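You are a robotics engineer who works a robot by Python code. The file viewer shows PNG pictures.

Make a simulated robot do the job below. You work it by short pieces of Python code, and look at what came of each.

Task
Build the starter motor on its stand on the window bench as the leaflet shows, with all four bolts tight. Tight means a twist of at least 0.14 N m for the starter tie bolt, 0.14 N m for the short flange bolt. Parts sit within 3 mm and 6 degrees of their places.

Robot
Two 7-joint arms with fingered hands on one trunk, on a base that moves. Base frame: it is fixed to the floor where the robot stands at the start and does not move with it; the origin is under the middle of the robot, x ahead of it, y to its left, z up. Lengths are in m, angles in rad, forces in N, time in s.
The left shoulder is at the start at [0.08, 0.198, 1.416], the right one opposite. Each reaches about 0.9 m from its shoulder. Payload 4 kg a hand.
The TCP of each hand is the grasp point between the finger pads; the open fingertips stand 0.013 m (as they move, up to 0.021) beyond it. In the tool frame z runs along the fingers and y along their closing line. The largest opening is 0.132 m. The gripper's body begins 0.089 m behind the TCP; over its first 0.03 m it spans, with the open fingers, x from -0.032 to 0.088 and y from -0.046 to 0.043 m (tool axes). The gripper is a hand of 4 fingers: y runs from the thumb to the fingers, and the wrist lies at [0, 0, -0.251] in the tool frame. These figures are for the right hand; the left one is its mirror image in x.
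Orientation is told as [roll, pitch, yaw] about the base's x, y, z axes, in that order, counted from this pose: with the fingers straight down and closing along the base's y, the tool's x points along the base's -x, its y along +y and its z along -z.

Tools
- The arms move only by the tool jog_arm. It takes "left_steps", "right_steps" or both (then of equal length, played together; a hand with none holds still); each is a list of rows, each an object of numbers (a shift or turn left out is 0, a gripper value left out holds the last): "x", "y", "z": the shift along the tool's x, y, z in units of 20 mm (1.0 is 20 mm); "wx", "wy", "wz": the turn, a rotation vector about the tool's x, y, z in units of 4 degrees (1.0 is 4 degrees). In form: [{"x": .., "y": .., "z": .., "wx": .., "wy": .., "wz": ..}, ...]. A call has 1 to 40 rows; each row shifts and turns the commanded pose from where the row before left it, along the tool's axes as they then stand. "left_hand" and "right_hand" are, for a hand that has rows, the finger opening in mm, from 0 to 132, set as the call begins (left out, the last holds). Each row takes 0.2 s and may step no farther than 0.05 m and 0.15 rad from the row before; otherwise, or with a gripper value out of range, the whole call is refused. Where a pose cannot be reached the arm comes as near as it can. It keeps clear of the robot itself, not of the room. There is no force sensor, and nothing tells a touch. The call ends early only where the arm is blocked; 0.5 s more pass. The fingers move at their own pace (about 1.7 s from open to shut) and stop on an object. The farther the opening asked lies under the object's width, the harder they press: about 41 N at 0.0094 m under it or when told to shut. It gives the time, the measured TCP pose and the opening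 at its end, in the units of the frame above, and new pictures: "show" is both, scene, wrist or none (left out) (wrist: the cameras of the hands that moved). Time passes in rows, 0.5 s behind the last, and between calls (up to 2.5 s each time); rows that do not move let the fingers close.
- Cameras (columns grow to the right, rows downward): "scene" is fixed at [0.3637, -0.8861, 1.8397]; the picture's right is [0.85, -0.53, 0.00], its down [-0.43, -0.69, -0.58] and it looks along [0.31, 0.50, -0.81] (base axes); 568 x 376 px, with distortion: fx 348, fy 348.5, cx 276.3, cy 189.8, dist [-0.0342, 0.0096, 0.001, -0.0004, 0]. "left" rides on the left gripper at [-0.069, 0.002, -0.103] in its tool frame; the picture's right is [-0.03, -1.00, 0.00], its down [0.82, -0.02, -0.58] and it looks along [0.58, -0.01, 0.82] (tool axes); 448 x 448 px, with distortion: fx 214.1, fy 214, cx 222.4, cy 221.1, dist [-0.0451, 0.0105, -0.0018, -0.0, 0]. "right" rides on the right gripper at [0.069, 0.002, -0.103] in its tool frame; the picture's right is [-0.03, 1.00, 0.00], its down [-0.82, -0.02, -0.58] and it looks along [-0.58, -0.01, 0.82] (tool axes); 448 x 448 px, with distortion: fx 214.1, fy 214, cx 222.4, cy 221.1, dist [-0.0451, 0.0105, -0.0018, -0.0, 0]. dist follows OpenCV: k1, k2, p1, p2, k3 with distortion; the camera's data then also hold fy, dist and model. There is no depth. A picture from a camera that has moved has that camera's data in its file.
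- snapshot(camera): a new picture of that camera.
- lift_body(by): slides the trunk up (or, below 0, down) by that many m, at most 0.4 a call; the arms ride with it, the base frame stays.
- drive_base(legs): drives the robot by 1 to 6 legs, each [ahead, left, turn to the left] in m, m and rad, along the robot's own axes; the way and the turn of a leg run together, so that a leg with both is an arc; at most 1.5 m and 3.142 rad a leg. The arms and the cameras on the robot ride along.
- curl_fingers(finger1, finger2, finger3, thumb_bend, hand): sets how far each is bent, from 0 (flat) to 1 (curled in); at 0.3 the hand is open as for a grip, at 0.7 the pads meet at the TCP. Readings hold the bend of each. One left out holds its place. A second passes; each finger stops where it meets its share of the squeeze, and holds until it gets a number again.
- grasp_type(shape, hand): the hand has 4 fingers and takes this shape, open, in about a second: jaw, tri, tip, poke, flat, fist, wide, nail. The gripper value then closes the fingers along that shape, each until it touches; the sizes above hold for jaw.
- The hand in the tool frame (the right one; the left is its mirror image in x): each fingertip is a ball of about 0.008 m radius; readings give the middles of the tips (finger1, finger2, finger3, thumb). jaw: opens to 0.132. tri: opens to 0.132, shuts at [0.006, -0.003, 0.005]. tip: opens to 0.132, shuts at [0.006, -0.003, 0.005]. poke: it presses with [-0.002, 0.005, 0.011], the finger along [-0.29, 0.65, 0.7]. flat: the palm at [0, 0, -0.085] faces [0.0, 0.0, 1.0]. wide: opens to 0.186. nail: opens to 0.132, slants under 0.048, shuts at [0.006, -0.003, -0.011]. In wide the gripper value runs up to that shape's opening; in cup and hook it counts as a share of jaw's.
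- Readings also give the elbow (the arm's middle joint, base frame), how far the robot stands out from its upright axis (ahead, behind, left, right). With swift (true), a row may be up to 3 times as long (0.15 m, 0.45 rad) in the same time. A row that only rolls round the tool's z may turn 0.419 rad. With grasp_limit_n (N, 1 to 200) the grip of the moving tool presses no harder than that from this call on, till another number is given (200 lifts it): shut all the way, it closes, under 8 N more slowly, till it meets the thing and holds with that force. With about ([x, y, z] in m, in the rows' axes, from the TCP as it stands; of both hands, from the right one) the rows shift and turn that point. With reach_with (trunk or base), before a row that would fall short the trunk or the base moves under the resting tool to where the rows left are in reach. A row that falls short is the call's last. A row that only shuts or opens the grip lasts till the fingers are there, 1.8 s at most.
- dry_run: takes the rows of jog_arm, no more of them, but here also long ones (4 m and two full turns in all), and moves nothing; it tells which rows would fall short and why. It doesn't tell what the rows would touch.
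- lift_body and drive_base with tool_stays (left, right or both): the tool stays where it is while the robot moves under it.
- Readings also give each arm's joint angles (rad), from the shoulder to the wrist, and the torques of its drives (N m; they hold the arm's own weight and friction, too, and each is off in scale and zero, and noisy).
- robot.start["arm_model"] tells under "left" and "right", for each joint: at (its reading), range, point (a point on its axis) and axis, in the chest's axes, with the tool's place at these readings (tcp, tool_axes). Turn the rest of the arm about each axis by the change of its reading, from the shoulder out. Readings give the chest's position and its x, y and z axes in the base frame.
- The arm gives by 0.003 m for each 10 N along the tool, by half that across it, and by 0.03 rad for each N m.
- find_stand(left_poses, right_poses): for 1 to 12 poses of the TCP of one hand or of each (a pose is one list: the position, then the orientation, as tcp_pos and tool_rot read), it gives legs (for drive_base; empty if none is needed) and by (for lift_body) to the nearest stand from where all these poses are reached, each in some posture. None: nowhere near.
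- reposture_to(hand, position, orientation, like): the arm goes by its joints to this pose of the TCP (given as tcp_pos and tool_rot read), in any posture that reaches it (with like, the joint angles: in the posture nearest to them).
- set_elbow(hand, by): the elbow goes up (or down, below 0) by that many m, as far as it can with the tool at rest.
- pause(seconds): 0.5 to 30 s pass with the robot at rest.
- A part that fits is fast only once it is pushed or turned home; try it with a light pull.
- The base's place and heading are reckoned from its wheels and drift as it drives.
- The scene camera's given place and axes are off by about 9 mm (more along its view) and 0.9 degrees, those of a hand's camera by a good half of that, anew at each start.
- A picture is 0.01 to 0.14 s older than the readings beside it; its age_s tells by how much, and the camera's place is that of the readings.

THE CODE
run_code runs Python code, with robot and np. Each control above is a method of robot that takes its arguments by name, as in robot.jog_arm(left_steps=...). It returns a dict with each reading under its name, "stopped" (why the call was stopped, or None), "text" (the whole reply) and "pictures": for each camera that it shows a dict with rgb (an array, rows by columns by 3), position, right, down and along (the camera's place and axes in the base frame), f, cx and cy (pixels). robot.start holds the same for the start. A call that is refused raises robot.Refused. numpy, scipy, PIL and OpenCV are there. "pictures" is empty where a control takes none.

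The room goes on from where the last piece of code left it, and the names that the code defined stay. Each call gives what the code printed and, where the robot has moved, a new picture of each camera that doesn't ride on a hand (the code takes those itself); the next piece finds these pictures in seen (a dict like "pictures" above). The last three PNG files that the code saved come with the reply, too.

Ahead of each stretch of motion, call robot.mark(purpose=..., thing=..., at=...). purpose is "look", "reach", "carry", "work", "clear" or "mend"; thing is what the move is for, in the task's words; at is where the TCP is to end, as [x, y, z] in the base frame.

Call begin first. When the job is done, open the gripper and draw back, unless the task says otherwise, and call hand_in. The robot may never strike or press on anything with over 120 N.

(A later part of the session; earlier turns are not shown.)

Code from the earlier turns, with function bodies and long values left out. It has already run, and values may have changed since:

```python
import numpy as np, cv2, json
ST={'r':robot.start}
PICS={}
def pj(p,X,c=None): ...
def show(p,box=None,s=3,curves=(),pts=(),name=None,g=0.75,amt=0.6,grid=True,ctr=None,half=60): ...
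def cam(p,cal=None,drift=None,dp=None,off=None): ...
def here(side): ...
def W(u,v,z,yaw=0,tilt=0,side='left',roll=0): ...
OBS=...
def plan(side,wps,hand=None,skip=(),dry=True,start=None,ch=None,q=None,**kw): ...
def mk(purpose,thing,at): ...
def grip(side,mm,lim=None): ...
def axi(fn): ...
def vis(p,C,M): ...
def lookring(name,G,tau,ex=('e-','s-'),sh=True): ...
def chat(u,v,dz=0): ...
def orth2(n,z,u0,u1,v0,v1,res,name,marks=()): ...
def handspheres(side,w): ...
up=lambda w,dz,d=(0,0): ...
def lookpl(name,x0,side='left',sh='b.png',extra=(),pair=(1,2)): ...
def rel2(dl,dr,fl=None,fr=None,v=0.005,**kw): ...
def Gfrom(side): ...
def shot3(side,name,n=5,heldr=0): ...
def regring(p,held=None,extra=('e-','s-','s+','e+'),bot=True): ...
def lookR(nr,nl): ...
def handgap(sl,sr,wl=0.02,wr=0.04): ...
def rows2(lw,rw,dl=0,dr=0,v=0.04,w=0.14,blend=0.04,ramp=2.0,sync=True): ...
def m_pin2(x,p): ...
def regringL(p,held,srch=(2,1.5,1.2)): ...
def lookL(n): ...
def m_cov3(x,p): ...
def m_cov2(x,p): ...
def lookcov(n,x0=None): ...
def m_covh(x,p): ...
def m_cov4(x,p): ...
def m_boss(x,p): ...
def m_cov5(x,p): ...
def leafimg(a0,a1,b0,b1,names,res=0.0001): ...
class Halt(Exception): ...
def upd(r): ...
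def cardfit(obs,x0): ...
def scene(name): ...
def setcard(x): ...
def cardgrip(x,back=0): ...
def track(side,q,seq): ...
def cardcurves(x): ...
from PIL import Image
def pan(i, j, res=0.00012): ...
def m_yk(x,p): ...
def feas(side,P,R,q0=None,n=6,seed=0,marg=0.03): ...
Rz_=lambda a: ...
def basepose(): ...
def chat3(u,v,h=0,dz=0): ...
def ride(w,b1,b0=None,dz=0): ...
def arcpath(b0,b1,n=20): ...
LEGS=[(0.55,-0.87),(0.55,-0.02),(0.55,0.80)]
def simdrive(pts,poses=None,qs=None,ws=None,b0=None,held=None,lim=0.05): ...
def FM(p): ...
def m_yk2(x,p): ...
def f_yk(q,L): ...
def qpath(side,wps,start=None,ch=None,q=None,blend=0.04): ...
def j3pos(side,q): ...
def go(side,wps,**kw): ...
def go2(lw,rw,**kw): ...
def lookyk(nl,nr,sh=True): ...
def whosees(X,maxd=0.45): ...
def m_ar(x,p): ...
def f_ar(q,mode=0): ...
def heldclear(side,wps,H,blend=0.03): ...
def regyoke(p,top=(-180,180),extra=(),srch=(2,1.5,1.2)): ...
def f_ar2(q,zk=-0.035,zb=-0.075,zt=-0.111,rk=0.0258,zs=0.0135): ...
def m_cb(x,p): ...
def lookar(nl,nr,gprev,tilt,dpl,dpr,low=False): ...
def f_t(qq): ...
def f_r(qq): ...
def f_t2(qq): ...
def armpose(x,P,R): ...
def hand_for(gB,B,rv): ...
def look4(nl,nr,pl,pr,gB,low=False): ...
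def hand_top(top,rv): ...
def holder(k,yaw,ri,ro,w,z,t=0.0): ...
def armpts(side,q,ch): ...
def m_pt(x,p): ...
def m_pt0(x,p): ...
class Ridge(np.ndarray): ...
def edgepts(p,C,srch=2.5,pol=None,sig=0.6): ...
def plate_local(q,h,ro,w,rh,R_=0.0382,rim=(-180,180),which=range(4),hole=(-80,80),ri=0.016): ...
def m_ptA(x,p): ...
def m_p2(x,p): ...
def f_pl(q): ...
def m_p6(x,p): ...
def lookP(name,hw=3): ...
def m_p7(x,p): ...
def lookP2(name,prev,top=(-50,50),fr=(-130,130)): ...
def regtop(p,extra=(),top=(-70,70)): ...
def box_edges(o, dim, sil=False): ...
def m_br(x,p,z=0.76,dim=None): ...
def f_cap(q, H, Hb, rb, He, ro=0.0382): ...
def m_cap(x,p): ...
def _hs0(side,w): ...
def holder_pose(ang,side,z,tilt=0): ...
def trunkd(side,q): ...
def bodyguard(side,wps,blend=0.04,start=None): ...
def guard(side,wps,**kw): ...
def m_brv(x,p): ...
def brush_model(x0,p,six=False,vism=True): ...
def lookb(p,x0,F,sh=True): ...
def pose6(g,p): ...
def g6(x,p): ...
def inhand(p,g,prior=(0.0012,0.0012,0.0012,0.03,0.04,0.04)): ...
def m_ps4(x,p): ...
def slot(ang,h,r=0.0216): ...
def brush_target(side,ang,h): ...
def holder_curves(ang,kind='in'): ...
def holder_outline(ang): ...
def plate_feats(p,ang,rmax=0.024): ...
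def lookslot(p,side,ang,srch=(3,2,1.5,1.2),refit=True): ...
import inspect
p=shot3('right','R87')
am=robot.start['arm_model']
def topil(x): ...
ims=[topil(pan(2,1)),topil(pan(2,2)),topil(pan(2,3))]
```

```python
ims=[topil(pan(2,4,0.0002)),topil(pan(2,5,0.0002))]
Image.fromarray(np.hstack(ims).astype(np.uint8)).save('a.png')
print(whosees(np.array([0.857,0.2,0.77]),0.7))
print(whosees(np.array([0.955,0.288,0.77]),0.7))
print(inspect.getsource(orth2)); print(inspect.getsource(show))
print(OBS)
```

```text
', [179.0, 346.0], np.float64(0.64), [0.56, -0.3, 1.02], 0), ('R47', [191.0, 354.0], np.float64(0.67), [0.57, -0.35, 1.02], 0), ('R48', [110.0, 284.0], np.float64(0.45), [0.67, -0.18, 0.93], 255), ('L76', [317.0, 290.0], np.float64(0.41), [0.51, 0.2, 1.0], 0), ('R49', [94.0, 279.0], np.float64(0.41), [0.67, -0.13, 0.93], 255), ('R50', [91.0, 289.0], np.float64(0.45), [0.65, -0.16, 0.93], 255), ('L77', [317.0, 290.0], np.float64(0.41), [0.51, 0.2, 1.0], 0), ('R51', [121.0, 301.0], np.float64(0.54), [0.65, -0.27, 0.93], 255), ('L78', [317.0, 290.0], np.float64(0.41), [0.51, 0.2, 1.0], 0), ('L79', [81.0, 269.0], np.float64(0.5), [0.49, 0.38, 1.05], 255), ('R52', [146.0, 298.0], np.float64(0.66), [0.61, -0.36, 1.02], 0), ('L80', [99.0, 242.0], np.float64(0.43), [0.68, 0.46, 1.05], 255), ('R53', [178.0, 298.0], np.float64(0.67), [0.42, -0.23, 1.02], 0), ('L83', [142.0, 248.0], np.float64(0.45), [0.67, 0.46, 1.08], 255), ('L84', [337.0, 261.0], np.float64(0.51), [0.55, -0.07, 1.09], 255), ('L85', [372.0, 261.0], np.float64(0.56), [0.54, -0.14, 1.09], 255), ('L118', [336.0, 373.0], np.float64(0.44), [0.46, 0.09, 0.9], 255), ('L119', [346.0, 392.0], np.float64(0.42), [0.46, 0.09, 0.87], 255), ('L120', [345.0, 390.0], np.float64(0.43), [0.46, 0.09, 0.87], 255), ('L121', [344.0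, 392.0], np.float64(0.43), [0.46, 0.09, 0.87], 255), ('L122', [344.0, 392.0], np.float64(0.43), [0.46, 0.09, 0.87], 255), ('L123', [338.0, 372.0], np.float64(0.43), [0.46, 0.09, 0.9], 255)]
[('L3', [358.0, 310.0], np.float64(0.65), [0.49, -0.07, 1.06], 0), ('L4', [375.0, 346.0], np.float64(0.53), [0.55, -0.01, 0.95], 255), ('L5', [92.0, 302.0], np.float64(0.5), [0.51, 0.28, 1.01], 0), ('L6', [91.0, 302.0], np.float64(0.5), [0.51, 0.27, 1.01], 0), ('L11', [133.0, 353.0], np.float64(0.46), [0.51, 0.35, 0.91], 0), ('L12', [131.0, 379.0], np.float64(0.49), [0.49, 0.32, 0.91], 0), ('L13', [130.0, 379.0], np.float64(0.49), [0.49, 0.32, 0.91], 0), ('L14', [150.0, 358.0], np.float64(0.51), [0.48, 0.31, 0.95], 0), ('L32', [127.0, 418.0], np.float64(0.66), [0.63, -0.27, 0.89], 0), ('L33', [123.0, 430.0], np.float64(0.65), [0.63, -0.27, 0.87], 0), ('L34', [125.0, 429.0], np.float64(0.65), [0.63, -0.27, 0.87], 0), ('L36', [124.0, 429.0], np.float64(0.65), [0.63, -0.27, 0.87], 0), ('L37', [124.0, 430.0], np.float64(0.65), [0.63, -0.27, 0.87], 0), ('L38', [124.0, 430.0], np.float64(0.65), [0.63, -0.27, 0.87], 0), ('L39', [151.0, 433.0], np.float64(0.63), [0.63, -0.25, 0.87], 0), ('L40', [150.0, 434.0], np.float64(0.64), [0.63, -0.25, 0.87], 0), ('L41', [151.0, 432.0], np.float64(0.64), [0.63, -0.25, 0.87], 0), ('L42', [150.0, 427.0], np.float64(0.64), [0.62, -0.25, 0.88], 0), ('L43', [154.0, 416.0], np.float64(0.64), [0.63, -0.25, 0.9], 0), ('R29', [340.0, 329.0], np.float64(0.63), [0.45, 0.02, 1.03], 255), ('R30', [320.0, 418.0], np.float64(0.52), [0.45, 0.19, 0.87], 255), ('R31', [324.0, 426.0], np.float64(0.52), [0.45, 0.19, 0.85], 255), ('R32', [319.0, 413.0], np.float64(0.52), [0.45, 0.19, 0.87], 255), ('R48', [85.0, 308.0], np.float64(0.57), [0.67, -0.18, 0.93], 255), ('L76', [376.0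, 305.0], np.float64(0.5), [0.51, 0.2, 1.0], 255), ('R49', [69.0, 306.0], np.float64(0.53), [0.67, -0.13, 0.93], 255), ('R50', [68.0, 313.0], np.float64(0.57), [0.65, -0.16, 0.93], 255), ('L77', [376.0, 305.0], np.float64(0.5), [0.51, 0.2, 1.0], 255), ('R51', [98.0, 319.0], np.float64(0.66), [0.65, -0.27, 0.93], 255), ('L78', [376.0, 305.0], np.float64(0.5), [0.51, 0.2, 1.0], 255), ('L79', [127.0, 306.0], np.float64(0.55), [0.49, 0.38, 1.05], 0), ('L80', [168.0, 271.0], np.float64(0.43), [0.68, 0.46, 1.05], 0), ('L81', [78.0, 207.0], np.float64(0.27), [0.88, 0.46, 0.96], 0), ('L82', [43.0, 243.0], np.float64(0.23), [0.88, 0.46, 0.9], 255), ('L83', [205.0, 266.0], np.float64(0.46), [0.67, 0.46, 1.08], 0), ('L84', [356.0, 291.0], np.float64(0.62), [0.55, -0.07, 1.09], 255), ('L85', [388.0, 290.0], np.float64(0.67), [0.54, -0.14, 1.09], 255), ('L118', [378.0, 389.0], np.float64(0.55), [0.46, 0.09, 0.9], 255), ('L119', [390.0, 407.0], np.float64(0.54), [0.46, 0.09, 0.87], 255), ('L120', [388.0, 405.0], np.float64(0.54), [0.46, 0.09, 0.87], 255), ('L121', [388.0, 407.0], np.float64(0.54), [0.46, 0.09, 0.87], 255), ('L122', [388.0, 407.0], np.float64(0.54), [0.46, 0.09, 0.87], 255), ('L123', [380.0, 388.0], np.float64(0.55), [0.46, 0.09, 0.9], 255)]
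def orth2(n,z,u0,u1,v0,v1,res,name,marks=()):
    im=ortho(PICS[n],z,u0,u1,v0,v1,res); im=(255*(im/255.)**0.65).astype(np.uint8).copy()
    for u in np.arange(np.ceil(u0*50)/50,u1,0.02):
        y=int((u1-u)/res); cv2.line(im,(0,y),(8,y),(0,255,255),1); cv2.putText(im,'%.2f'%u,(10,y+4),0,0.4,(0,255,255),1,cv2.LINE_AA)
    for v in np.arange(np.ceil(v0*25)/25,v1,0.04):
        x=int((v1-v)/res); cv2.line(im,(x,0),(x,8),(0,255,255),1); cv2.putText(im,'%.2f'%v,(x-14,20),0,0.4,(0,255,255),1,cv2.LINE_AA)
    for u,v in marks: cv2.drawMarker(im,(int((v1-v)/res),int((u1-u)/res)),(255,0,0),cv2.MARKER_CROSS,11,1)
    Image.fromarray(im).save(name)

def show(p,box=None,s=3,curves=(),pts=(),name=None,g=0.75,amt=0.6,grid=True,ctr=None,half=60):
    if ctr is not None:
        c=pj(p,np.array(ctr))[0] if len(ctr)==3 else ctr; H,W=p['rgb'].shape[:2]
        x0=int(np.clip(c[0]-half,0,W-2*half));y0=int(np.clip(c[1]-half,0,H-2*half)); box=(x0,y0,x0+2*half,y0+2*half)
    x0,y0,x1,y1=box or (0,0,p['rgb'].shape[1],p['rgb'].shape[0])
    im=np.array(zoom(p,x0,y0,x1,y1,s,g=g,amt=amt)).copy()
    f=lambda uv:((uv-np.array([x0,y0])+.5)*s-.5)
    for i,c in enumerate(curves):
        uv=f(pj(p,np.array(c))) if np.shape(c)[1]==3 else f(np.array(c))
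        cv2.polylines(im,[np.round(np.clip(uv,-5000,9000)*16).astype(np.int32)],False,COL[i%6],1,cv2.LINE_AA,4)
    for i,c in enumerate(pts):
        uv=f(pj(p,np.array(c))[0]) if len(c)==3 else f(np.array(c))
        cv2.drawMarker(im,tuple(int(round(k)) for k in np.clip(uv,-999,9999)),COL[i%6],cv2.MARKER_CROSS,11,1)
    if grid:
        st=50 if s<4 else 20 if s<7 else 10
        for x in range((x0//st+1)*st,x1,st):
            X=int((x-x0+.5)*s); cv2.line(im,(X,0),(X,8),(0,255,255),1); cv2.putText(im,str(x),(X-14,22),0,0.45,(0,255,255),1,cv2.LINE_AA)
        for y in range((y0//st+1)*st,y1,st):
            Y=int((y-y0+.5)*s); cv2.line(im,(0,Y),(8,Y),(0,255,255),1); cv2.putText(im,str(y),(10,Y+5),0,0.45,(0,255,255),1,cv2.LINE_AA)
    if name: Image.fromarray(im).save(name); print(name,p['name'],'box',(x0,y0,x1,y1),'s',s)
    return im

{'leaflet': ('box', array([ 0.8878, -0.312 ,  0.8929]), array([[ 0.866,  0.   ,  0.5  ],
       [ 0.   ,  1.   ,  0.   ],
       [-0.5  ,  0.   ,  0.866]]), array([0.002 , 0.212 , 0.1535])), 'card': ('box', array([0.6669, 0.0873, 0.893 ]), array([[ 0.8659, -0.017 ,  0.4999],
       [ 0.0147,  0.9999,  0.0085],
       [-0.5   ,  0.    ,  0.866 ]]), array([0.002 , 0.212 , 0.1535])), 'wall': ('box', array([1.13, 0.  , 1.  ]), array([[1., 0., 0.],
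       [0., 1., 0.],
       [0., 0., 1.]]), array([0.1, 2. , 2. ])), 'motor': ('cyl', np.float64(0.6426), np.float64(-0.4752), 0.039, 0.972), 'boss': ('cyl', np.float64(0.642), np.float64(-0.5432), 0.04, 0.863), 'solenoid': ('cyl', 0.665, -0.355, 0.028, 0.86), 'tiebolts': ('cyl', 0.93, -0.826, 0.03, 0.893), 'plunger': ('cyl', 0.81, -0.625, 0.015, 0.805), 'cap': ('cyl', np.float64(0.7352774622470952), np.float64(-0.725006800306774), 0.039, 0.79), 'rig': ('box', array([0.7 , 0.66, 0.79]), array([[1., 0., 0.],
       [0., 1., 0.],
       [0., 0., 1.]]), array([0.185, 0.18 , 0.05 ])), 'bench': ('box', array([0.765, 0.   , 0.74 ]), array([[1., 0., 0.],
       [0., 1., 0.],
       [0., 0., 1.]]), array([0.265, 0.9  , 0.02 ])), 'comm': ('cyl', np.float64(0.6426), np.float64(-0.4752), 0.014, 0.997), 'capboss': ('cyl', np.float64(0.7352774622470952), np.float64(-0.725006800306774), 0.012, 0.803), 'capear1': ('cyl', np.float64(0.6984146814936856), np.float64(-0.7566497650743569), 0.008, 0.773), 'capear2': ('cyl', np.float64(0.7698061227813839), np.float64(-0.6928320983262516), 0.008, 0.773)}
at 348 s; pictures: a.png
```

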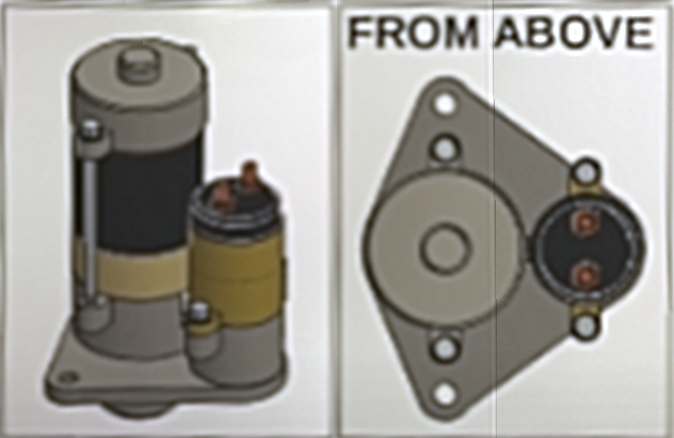

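```python
ims=[show(PICS[n],s=2) for n in ['L80','L81']]
Image.fromarray(np.hstack(ims)).save('a.png')
ims=[show(PICS[n],s=2) for n in ['L82','L83']]
Image.fromarray(np.hstack(ims)).save('b.png')
for n in ['L80','L81','L82','L83']:
    print(n,cam(PICS[n])[0].round(3))
print([ (n,d) for n,uv,d,c,m in whosees(np.array([0.857,0.12,0.77]),0.6) if m==255])
```

```text
L80 [0.677 0.465 1.051]
L81 [0.877 0.464 0.96 ]
L82 [0.877 0.461 0.903]
L83 [0.67  0.463 1.085]
[('L2', np.float64(0.54)), ('L12', np.float64(0.44)), ('L14', np.float64(0.46)), ('L44', np.float64(0.43)), ('L45', np.float64(0.43)), ('L46', np.float64(0.43)), ('L52', np.float64(0.48)), ('L53', np.float64(0.33)), ('L54', np.float64(0.32)), ('L55', np.float64(0.33)), ('R48', np.float64(0.39)), ('R49', np.float64(0.35)), ('R50', np.float64(0.39)), ('R51', np.float64(0.47)), ('L79', np.float64(0.53)), ('R52', np.float64(0.59)), ('L80', np.float64(0.48)), ('L83', np.float64(0.5)), ('L84', np.float64(0.48)), ('L85', np.float64(0.52))]
at 348 s; pictures: a.png, b.png
```

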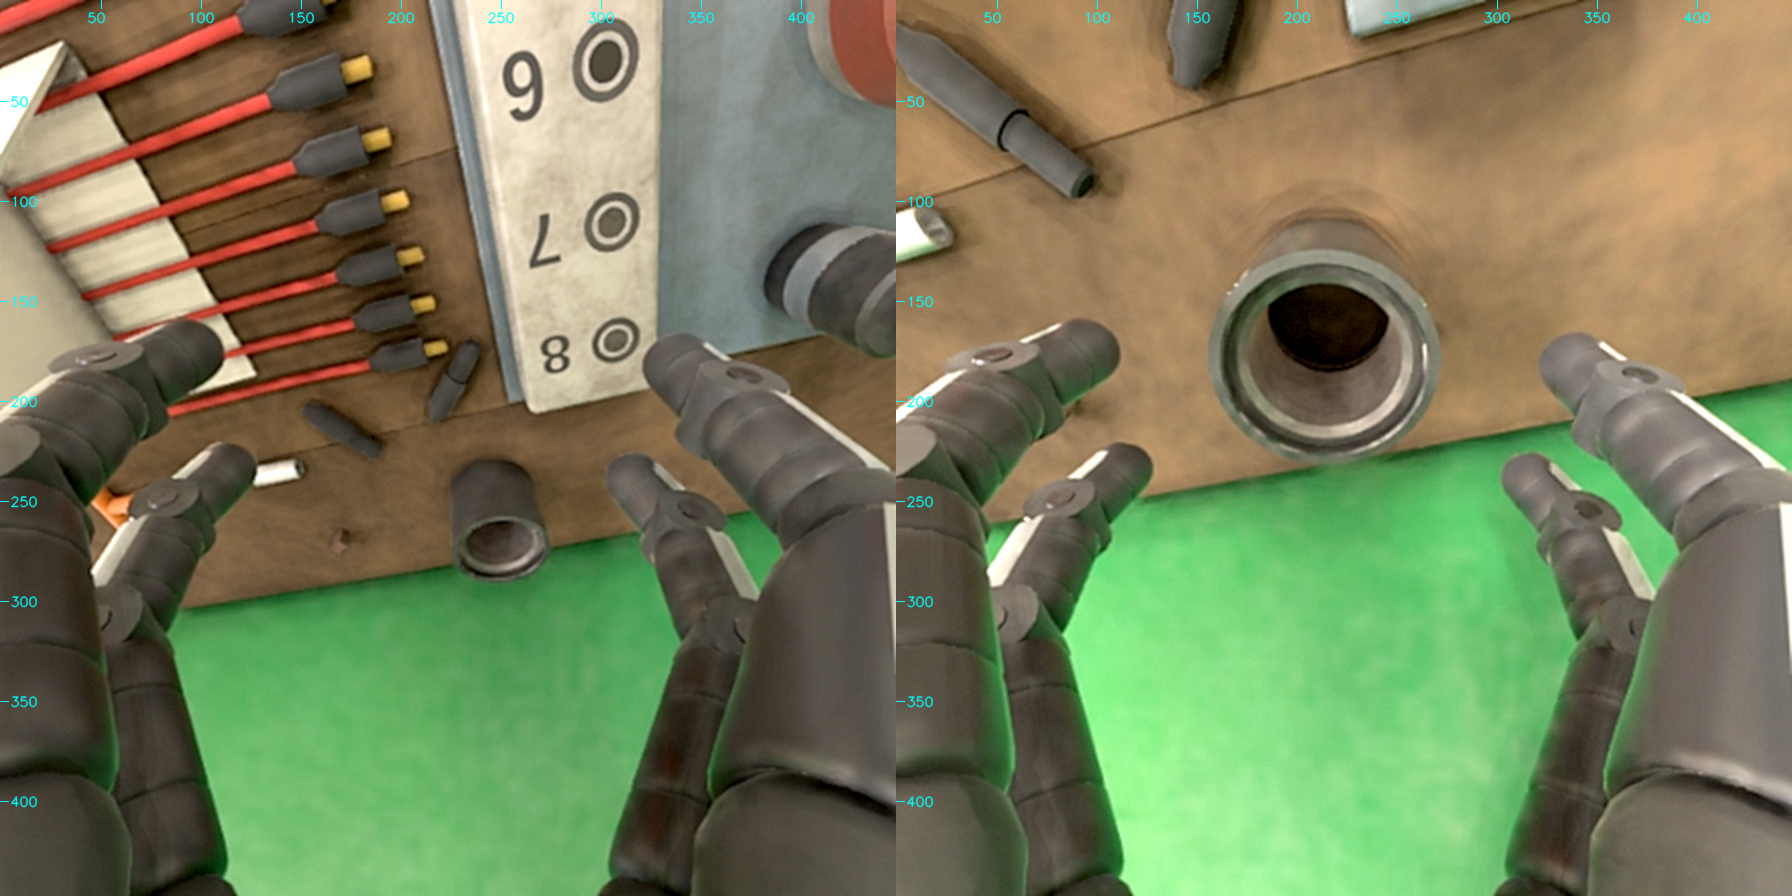

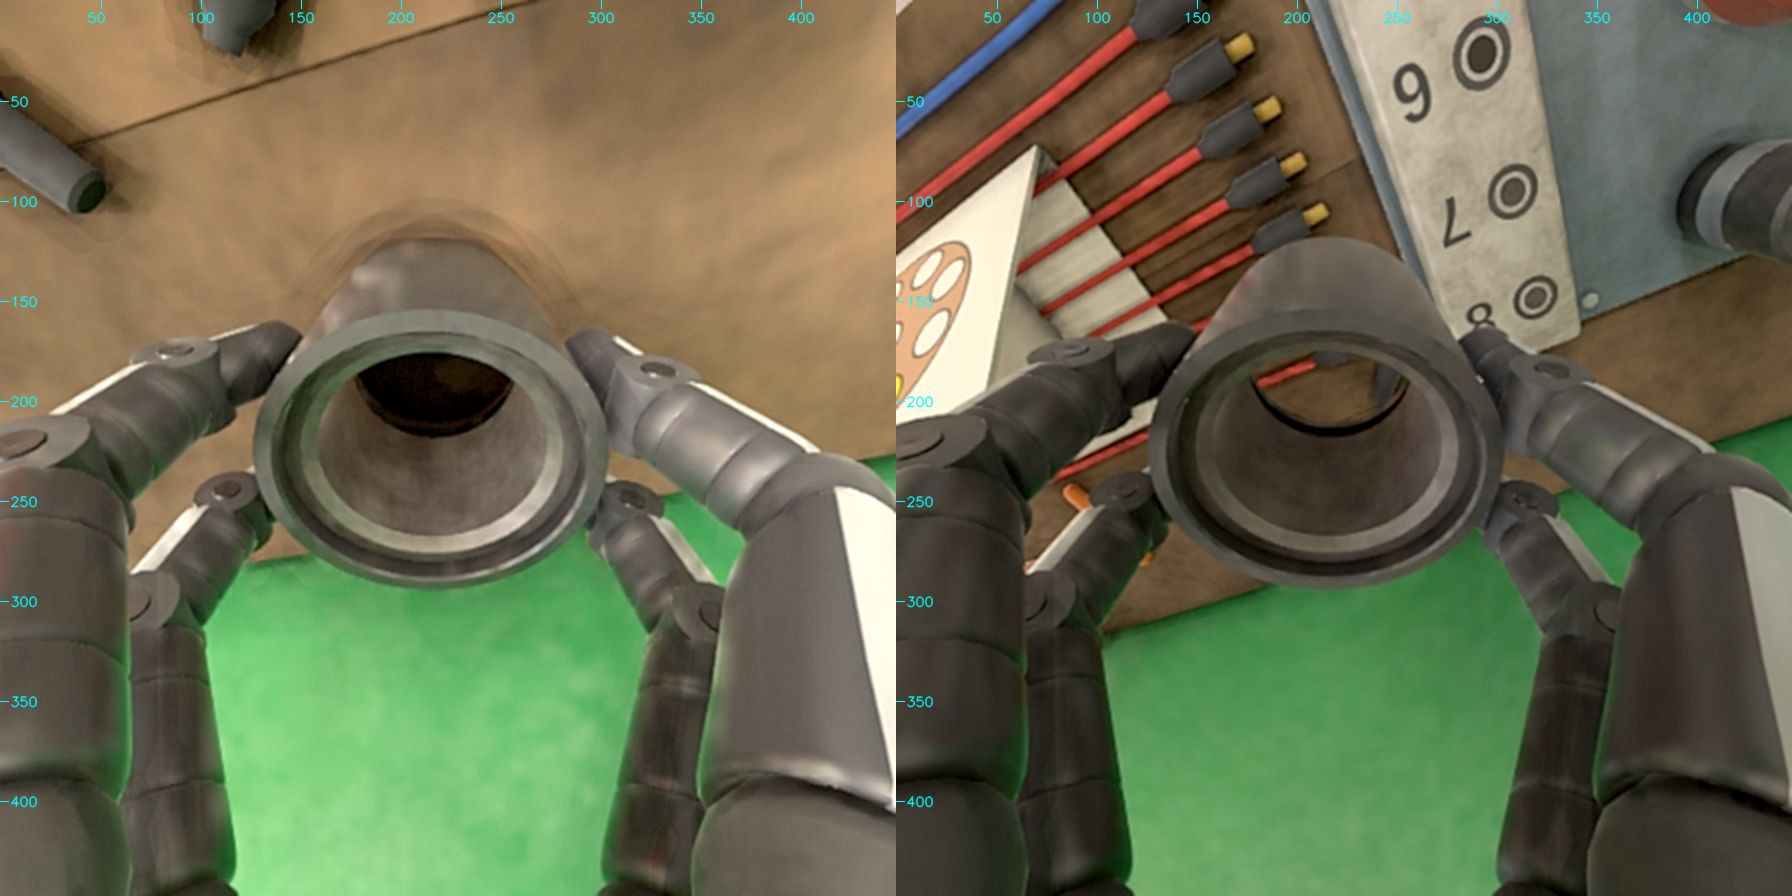

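```python
X=np.array([0.857,0.19,0.77])
ims=[show(PICS[n],ctr=X,half=60,s=5) for n in ['L53','L54','R49']]
ims2=[show(PICS[n],ctr=X,half=60,s=5) for n in ['L44','L12','L2']]
Image.fromarray(np.vstack([np.hstack(ims),np.hstack(ims2)])).save('a.png')
ims=[show(PICS['L81'],box=(0,80,60,140),s=10),show(PICS['L80'],box=(115,205,185,275),s=10)[:600,:600],show(PICS['L83'],box=(70,230,140,300),s=10)[:600,:600]]
Image.fromarray(np.hstack(ims)).save('b.png')
print([ (n,d) for n,uv,d,c,m in whosees(np.array([0.93,-0.826,0.88]),0.45) if m==255])
print([ (n,d) for n,uv,d,c,m in whosees(np.array([0.572,-0.85,0.79]),0.45) if m==255])
```

```text
[('R61', np.float64(0.22)), ('R65', np.float64(0.34)), ('R66', np.float64(0.42))]
[]
at 348 s; pictures: a.png, b.png
```

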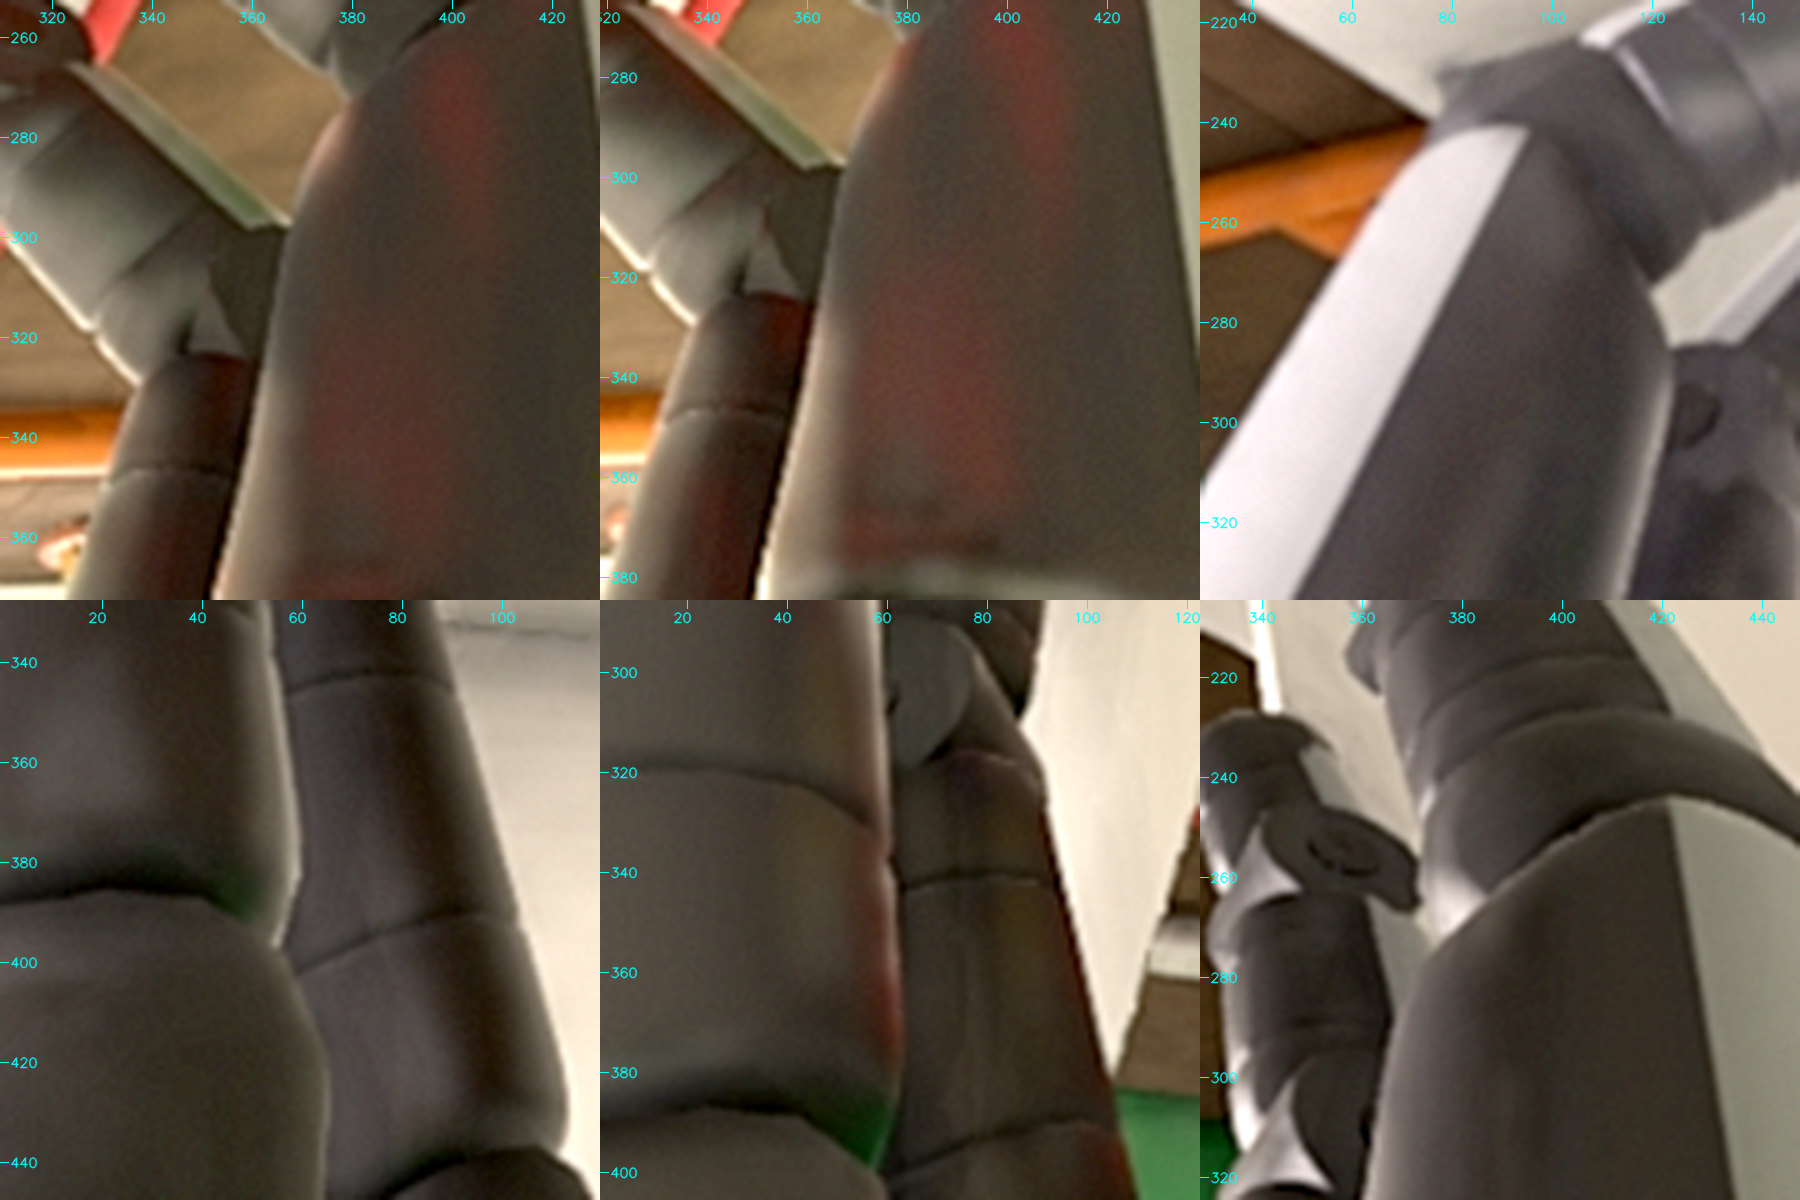

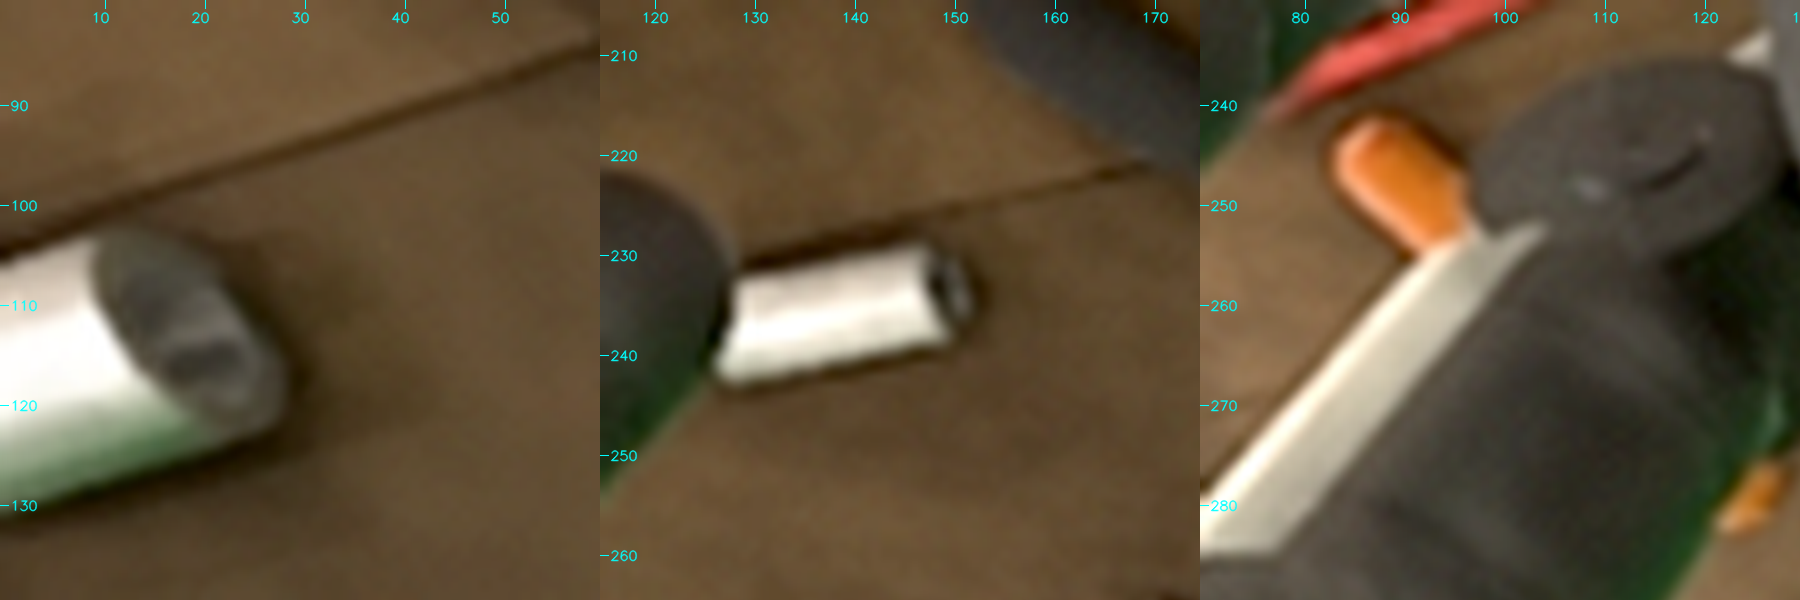

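```python
def orange(p):
    im=p['rgb'].astype(float); r,g,b=im[...,0],im[...,1],im[...,2]
    return (r>130)&(g>0.38*r)&(g<0.68*r)&(b<0.3*r)
L=[]
for n,p in PICS.items():
    if p['side']=='scene': continue
    m=orange(p)
    ok=np.zeros_like(m,dtype=np.uint8)
    c=cam(p)
    pts=np.array([[u,v,0.77] for u in np.linspace(0.79,0.93,15) for v in np.linspace(0.08,0.3,23)])
    front=((pts-c[0])@c[1][:,2])>0.3*np.linalg.norm(pts-c[0],axis=1)
    if front.sum()<10: continue
    uv=pj(p,pts[front]).astype(np.int32); cv2.fillConvexPoly(ok,cv2.convexHull(uv),1)
    k=(m&(ok>0)).sum()
    if k>30: L.append((int(k),n))
L.sort(reverse=True); print(L)
ims=[show(PICS[n],ctr=np.array([0.857,0.19,0.77]),half=100,s=3) for k,n in L[:6]]
Image.fromarray(np.vstack([np.hstack(ims[:3]),np.hstack(ims[3:6])])).save('a.png')
```

```text
[(170, 'L53'), (155, 'L54'), (76, 'L80'), (45, 'L83')]
Traceback (most recent call last):
  File "code396", line 18, in <module>
    Image.fromarray(np.vstack([np.hstack(ims[:3]),np.hstack(ims[3:6])])).save('a.png')
                    ~~~~~~~~~^^^^^^^^^^^^^^^^^^^^^^^^^^^^^^^^^^^^^^^^^^
ValueError: all the input array dimensions except for the concatenation axis must match exactly, but along dimension 1, the array at index 0 has size 1800 and the array at index 1 has size 600
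at 348 s; pictures: none, as the robot has not moved
```

```python
ims=[show(PICS[n],ctr=np.array([0.857,0.19,0.77]),half=110,s=4) for n in ['L53','L80']]
ims2=[show(PICS[n],ctr=np.array([0.857,0.19,0.77]),half=110,s=4) for n in ['R49','R48']]
Image.fromarray(np.vstack([np.hstack(ims),np.hstack(ims2)])).save('a.png')
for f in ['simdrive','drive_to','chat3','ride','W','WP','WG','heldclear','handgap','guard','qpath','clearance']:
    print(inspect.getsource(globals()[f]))
```

```text
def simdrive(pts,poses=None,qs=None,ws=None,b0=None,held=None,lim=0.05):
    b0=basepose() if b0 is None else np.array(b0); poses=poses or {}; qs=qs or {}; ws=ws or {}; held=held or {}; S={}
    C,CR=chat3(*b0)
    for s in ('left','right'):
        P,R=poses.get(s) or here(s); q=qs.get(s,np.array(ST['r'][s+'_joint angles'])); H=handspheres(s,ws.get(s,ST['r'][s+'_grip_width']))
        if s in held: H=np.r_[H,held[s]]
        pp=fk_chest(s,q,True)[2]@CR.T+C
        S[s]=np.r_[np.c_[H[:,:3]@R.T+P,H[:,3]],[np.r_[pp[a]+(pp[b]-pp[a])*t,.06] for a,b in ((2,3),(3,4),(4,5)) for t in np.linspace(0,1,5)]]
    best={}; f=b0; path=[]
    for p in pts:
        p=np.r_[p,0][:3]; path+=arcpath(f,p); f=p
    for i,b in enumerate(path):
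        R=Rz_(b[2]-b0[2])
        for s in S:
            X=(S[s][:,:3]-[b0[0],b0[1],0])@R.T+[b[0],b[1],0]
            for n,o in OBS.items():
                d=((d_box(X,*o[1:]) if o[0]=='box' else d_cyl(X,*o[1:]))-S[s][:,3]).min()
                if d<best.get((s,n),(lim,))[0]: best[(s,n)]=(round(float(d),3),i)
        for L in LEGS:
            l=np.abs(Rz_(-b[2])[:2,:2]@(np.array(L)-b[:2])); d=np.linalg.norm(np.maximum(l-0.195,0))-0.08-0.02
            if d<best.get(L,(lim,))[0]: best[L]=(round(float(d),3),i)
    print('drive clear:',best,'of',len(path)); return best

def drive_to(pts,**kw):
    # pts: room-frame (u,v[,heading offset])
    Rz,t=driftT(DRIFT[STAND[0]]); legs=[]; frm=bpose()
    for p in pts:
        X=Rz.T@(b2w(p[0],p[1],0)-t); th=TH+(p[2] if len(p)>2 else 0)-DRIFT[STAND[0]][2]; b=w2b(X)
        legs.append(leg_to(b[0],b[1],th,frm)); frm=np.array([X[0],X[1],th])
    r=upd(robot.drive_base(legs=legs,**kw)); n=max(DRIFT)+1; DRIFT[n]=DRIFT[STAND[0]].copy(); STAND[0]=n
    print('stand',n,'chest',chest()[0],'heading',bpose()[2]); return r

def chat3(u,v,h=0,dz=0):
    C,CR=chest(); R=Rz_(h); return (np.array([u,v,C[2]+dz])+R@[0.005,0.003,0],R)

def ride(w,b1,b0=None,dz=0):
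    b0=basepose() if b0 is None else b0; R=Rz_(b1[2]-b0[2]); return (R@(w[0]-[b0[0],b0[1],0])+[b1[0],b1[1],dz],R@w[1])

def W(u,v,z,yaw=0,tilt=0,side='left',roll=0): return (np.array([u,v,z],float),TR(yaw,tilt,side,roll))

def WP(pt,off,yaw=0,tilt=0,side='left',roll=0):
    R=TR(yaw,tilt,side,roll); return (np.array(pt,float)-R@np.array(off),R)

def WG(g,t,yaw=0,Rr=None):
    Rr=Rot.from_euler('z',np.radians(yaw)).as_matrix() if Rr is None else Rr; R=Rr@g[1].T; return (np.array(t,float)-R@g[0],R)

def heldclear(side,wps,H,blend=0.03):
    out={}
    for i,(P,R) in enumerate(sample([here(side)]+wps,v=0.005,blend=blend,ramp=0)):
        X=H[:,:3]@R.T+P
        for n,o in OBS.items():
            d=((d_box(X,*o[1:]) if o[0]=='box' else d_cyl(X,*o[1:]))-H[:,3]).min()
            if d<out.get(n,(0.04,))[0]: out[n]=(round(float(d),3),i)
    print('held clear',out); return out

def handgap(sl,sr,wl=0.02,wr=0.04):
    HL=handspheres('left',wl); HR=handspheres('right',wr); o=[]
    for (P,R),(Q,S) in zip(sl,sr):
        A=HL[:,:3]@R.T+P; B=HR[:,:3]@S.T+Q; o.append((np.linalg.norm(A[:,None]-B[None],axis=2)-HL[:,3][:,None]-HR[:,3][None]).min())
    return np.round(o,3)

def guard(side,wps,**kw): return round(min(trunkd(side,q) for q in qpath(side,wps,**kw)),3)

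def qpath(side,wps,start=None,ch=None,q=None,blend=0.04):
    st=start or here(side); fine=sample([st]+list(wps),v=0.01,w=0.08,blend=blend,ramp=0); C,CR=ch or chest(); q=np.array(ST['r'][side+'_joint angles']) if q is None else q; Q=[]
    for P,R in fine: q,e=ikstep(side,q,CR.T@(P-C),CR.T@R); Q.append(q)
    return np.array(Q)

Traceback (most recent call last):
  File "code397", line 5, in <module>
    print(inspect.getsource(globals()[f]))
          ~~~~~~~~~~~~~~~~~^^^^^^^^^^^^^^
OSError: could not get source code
at 348 s; pictures: a.png
```

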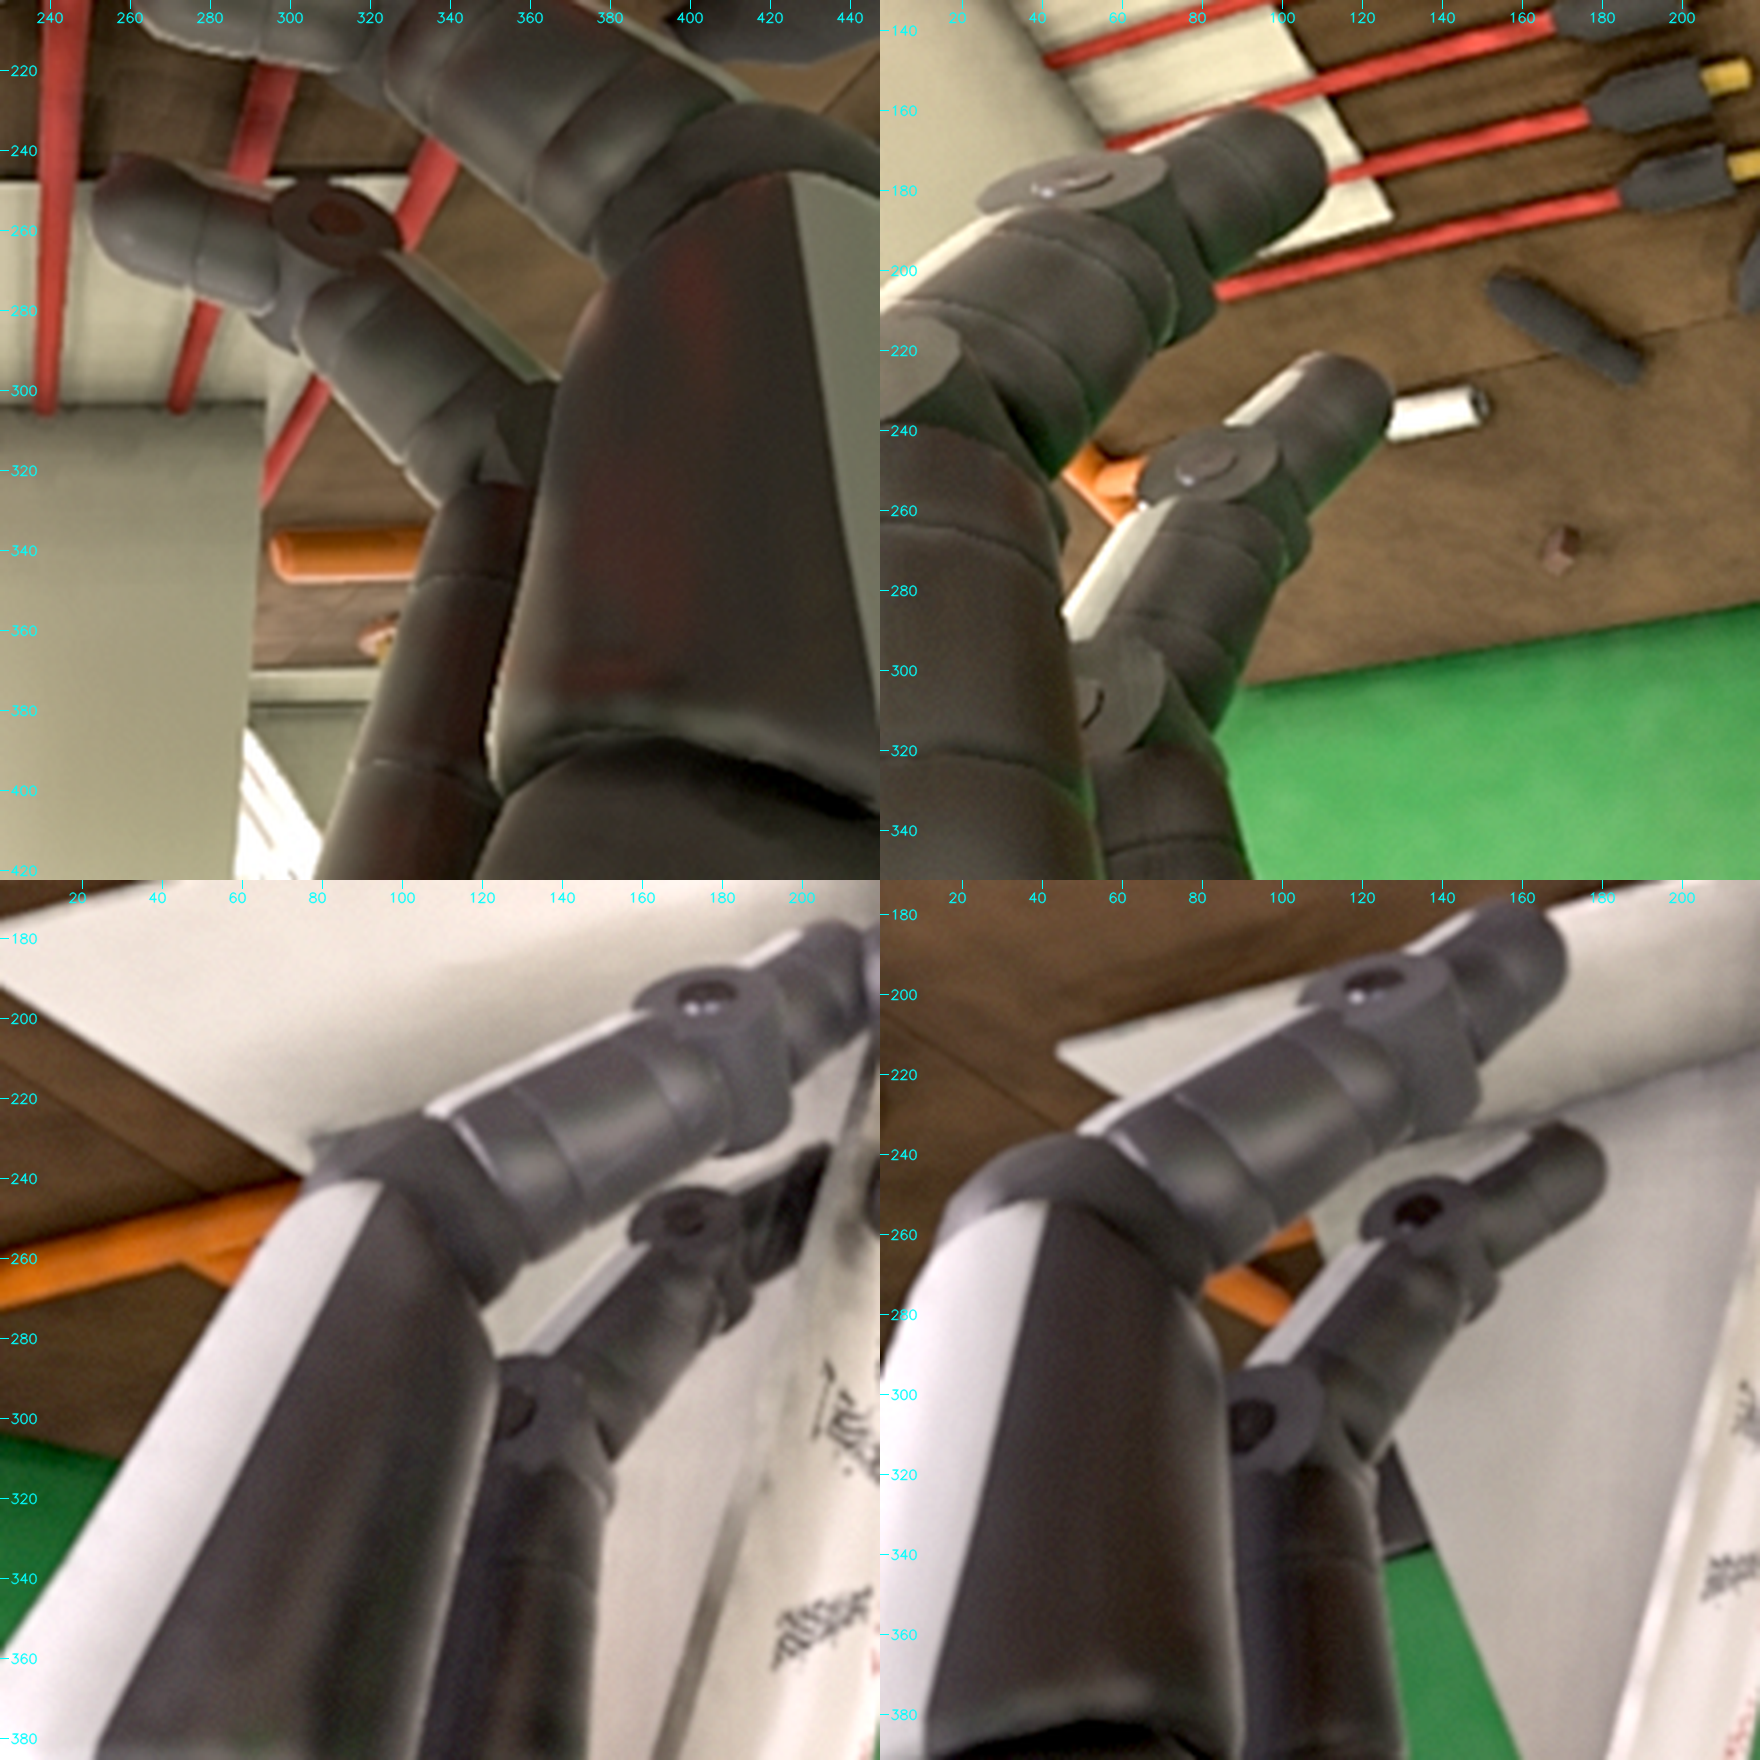

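```python
print(here('left'),here('right'),basepose(),LEGS)
print(brush_target('left',135,0.013))
```

```text
(array([ 0.6074, -0.2882,  1.0009]), array([[ 0.6923, -0.7214, -0.0195],
       [-0.7216, -0.6922, -0.0111],
       [-0.0055,  0.0218, -0.9997]])) (array([ 0.6699, -0.5009,  0.9868]), array([[ 0.6949, -0.6898,  0.2033],
       [-0.6695, -0.7237, -0.1671],
       [ 0.2623, -0.02  , -0.9648]])) [ 0.2181 -0.4004  0.0008] [(0.55, -0.87), (0.55, -0.02), (0.55, 0.8)]
(array([ 0.6152, -0.4472,  0.993 ]), array([[ 0.6978, -0.7161, -0.0168],
       [-0.7163, -0.6977, -0.0145],
       [-0.0013,  0.0222, -0.9998]]))
at 348 s; pictures: none, as the robot has not moved
```

```python
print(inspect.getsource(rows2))
tl=brush_target('left',135,0.0135)
lw=[up(tl,0.009),tl]
TRV=W(0.50,-0.74,1.01,60,0,'right')
rw=[up(here('right'),0.035),W(0.64,-0.60,1.03,110,-6,'right'),TRV]
plan('left',lw,hand=22,blend=0.015); plan('right',rw,hand=24,blend=0.03)
print(guard('left',lw),guard('right',rw))
for dl in (0,3,5):
    go2(lw,rw,dl=dl,test=True,blend=0.02)
simdrive([(0.236,-0.34,0),(0.232,-0.02,0),(0.265,0.25,np.radians(-30)),(0.32,0.33,np.radians(-30))],poses={'right':TRV,'left':W(0.218+0.305,-0.4+0.39,0.99,0)},qs={'right':qpath('right',rw)[-1],'left':qpath('left',[W(0.218+0.305,-0.4+0.39,0.99,0)])[-1]})
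```

```text
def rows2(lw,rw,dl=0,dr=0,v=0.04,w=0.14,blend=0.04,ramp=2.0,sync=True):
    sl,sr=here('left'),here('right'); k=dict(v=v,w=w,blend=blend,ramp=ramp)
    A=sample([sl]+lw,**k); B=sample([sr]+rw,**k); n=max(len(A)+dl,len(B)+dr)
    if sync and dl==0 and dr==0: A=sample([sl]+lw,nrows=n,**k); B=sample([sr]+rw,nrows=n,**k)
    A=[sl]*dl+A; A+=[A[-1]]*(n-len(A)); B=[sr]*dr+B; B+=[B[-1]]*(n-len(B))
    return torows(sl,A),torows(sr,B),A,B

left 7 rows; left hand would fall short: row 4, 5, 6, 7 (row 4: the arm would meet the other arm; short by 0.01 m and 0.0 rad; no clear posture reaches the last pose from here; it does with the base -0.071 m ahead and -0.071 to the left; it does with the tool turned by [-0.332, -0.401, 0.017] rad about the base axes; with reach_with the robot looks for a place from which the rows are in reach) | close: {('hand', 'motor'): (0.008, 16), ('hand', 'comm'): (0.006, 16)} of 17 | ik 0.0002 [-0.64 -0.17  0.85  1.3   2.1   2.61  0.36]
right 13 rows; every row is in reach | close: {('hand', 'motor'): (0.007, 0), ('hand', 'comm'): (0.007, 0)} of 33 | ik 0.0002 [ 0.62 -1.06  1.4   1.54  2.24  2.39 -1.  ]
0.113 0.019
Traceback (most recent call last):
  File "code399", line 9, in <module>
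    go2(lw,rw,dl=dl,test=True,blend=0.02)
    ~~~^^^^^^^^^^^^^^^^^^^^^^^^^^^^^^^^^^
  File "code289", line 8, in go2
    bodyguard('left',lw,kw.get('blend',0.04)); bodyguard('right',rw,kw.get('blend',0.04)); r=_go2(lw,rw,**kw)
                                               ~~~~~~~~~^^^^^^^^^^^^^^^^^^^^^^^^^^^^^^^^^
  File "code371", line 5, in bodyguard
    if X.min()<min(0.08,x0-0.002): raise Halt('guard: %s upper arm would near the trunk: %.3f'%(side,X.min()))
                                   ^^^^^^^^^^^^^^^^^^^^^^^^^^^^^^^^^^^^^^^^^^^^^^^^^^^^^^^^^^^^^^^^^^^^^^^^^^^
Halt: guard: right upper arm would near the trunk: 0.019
at 348 s; pictures: scene
```

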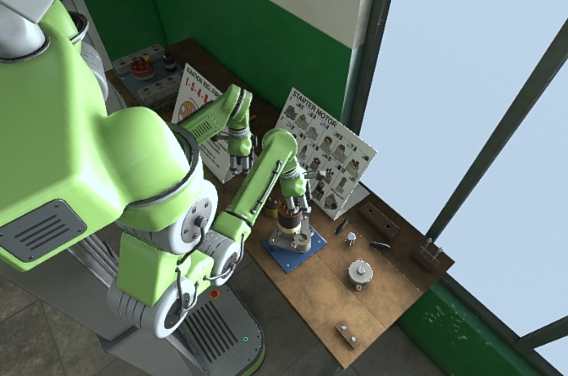

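```python
LT=W(0.218+0.305,-0.4+0.39,0.99,0)
route=[(0.236,-0.34,0),(0.232,-0.02,0),(0.265,0.25,np.radians(-30)),(0.32,0.33,np.radians(-30))]
for (a,b,z) in [(0.305,-0.39,0.99),(0.29,-0.45,1.0),(0.28,-0.48,1.02),(0.25,-0.48,1.0)]:
    TRV=W(0.218+a,-0.4+b,z,40,0,'right')
    rw=[up(here('right'),0.035),W(0.645,-0.62,1.025,105,-6,'right'),TRV]
    print(a,b,z,guard('right',rw)); q=plan('right',rw,hand=24,blend=0.03)
    simdrive(route,poses={'right':TRV,'left':LT},qs={'right':q,'left':qpath('left',[LT])[-1]})
```

```text
0.305 -0.39 0.99 0.039
right 15 rows; every row is in reach | close: {('hand', 'motor'): (0.007, 0), ('hand', 'comm'): (0.007, 0)} of 37 | ik 0.0002 [ 0.71 -0.81  1.31  1.36  2.25  2.38 -0.73]
drive clear: {(0.55, -0.02): (0.021, 29), ('right', 'motor'): (0.032, 36), ('right', 'comm'): (0.044, 36)} of 80
0.29 -0.45 1.0 0.04
right 15 rows; every row is in reach | close: {('hand', 'motor'): (0.007, 0), ('hand', 'comm'): (0.007, 0)} of 42 | ik 0.0002 [ 0.88 -0.7   1.36  1.21  2.23  2.4  -0.91]
drive clear: {(0.55, -0.02): (0.021, 29)} of 80
0.28 -0.48 1.02 0.039
right 15 rows; every row is in reach | close: {('hand', 'motor'): (0.007, 0), ('hand', 'comm'): (0.007, 0)} of 45 | ik 0.0002 [ 0.96 -0.64  1.43  1.11  2.2   2.45 -1.03]
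drive clear: {(0.55, -0.02): (0.021, 29)} of 80
0.25 -0.48 1.0 0.034
right 15 rows; every row is in reach | close: {('hand', 'motor'): (0.007, 0), ('hand', 'comm'): (0.007, 0)} of 47 | ik 0.0002 [ 1.03 -0.71  1.39  1.18  2.25  2.37 -1.05]
drive clear: {(0.55, -0.02): (0.021, 29)} of 80
at 348 s; pictures: scene
```

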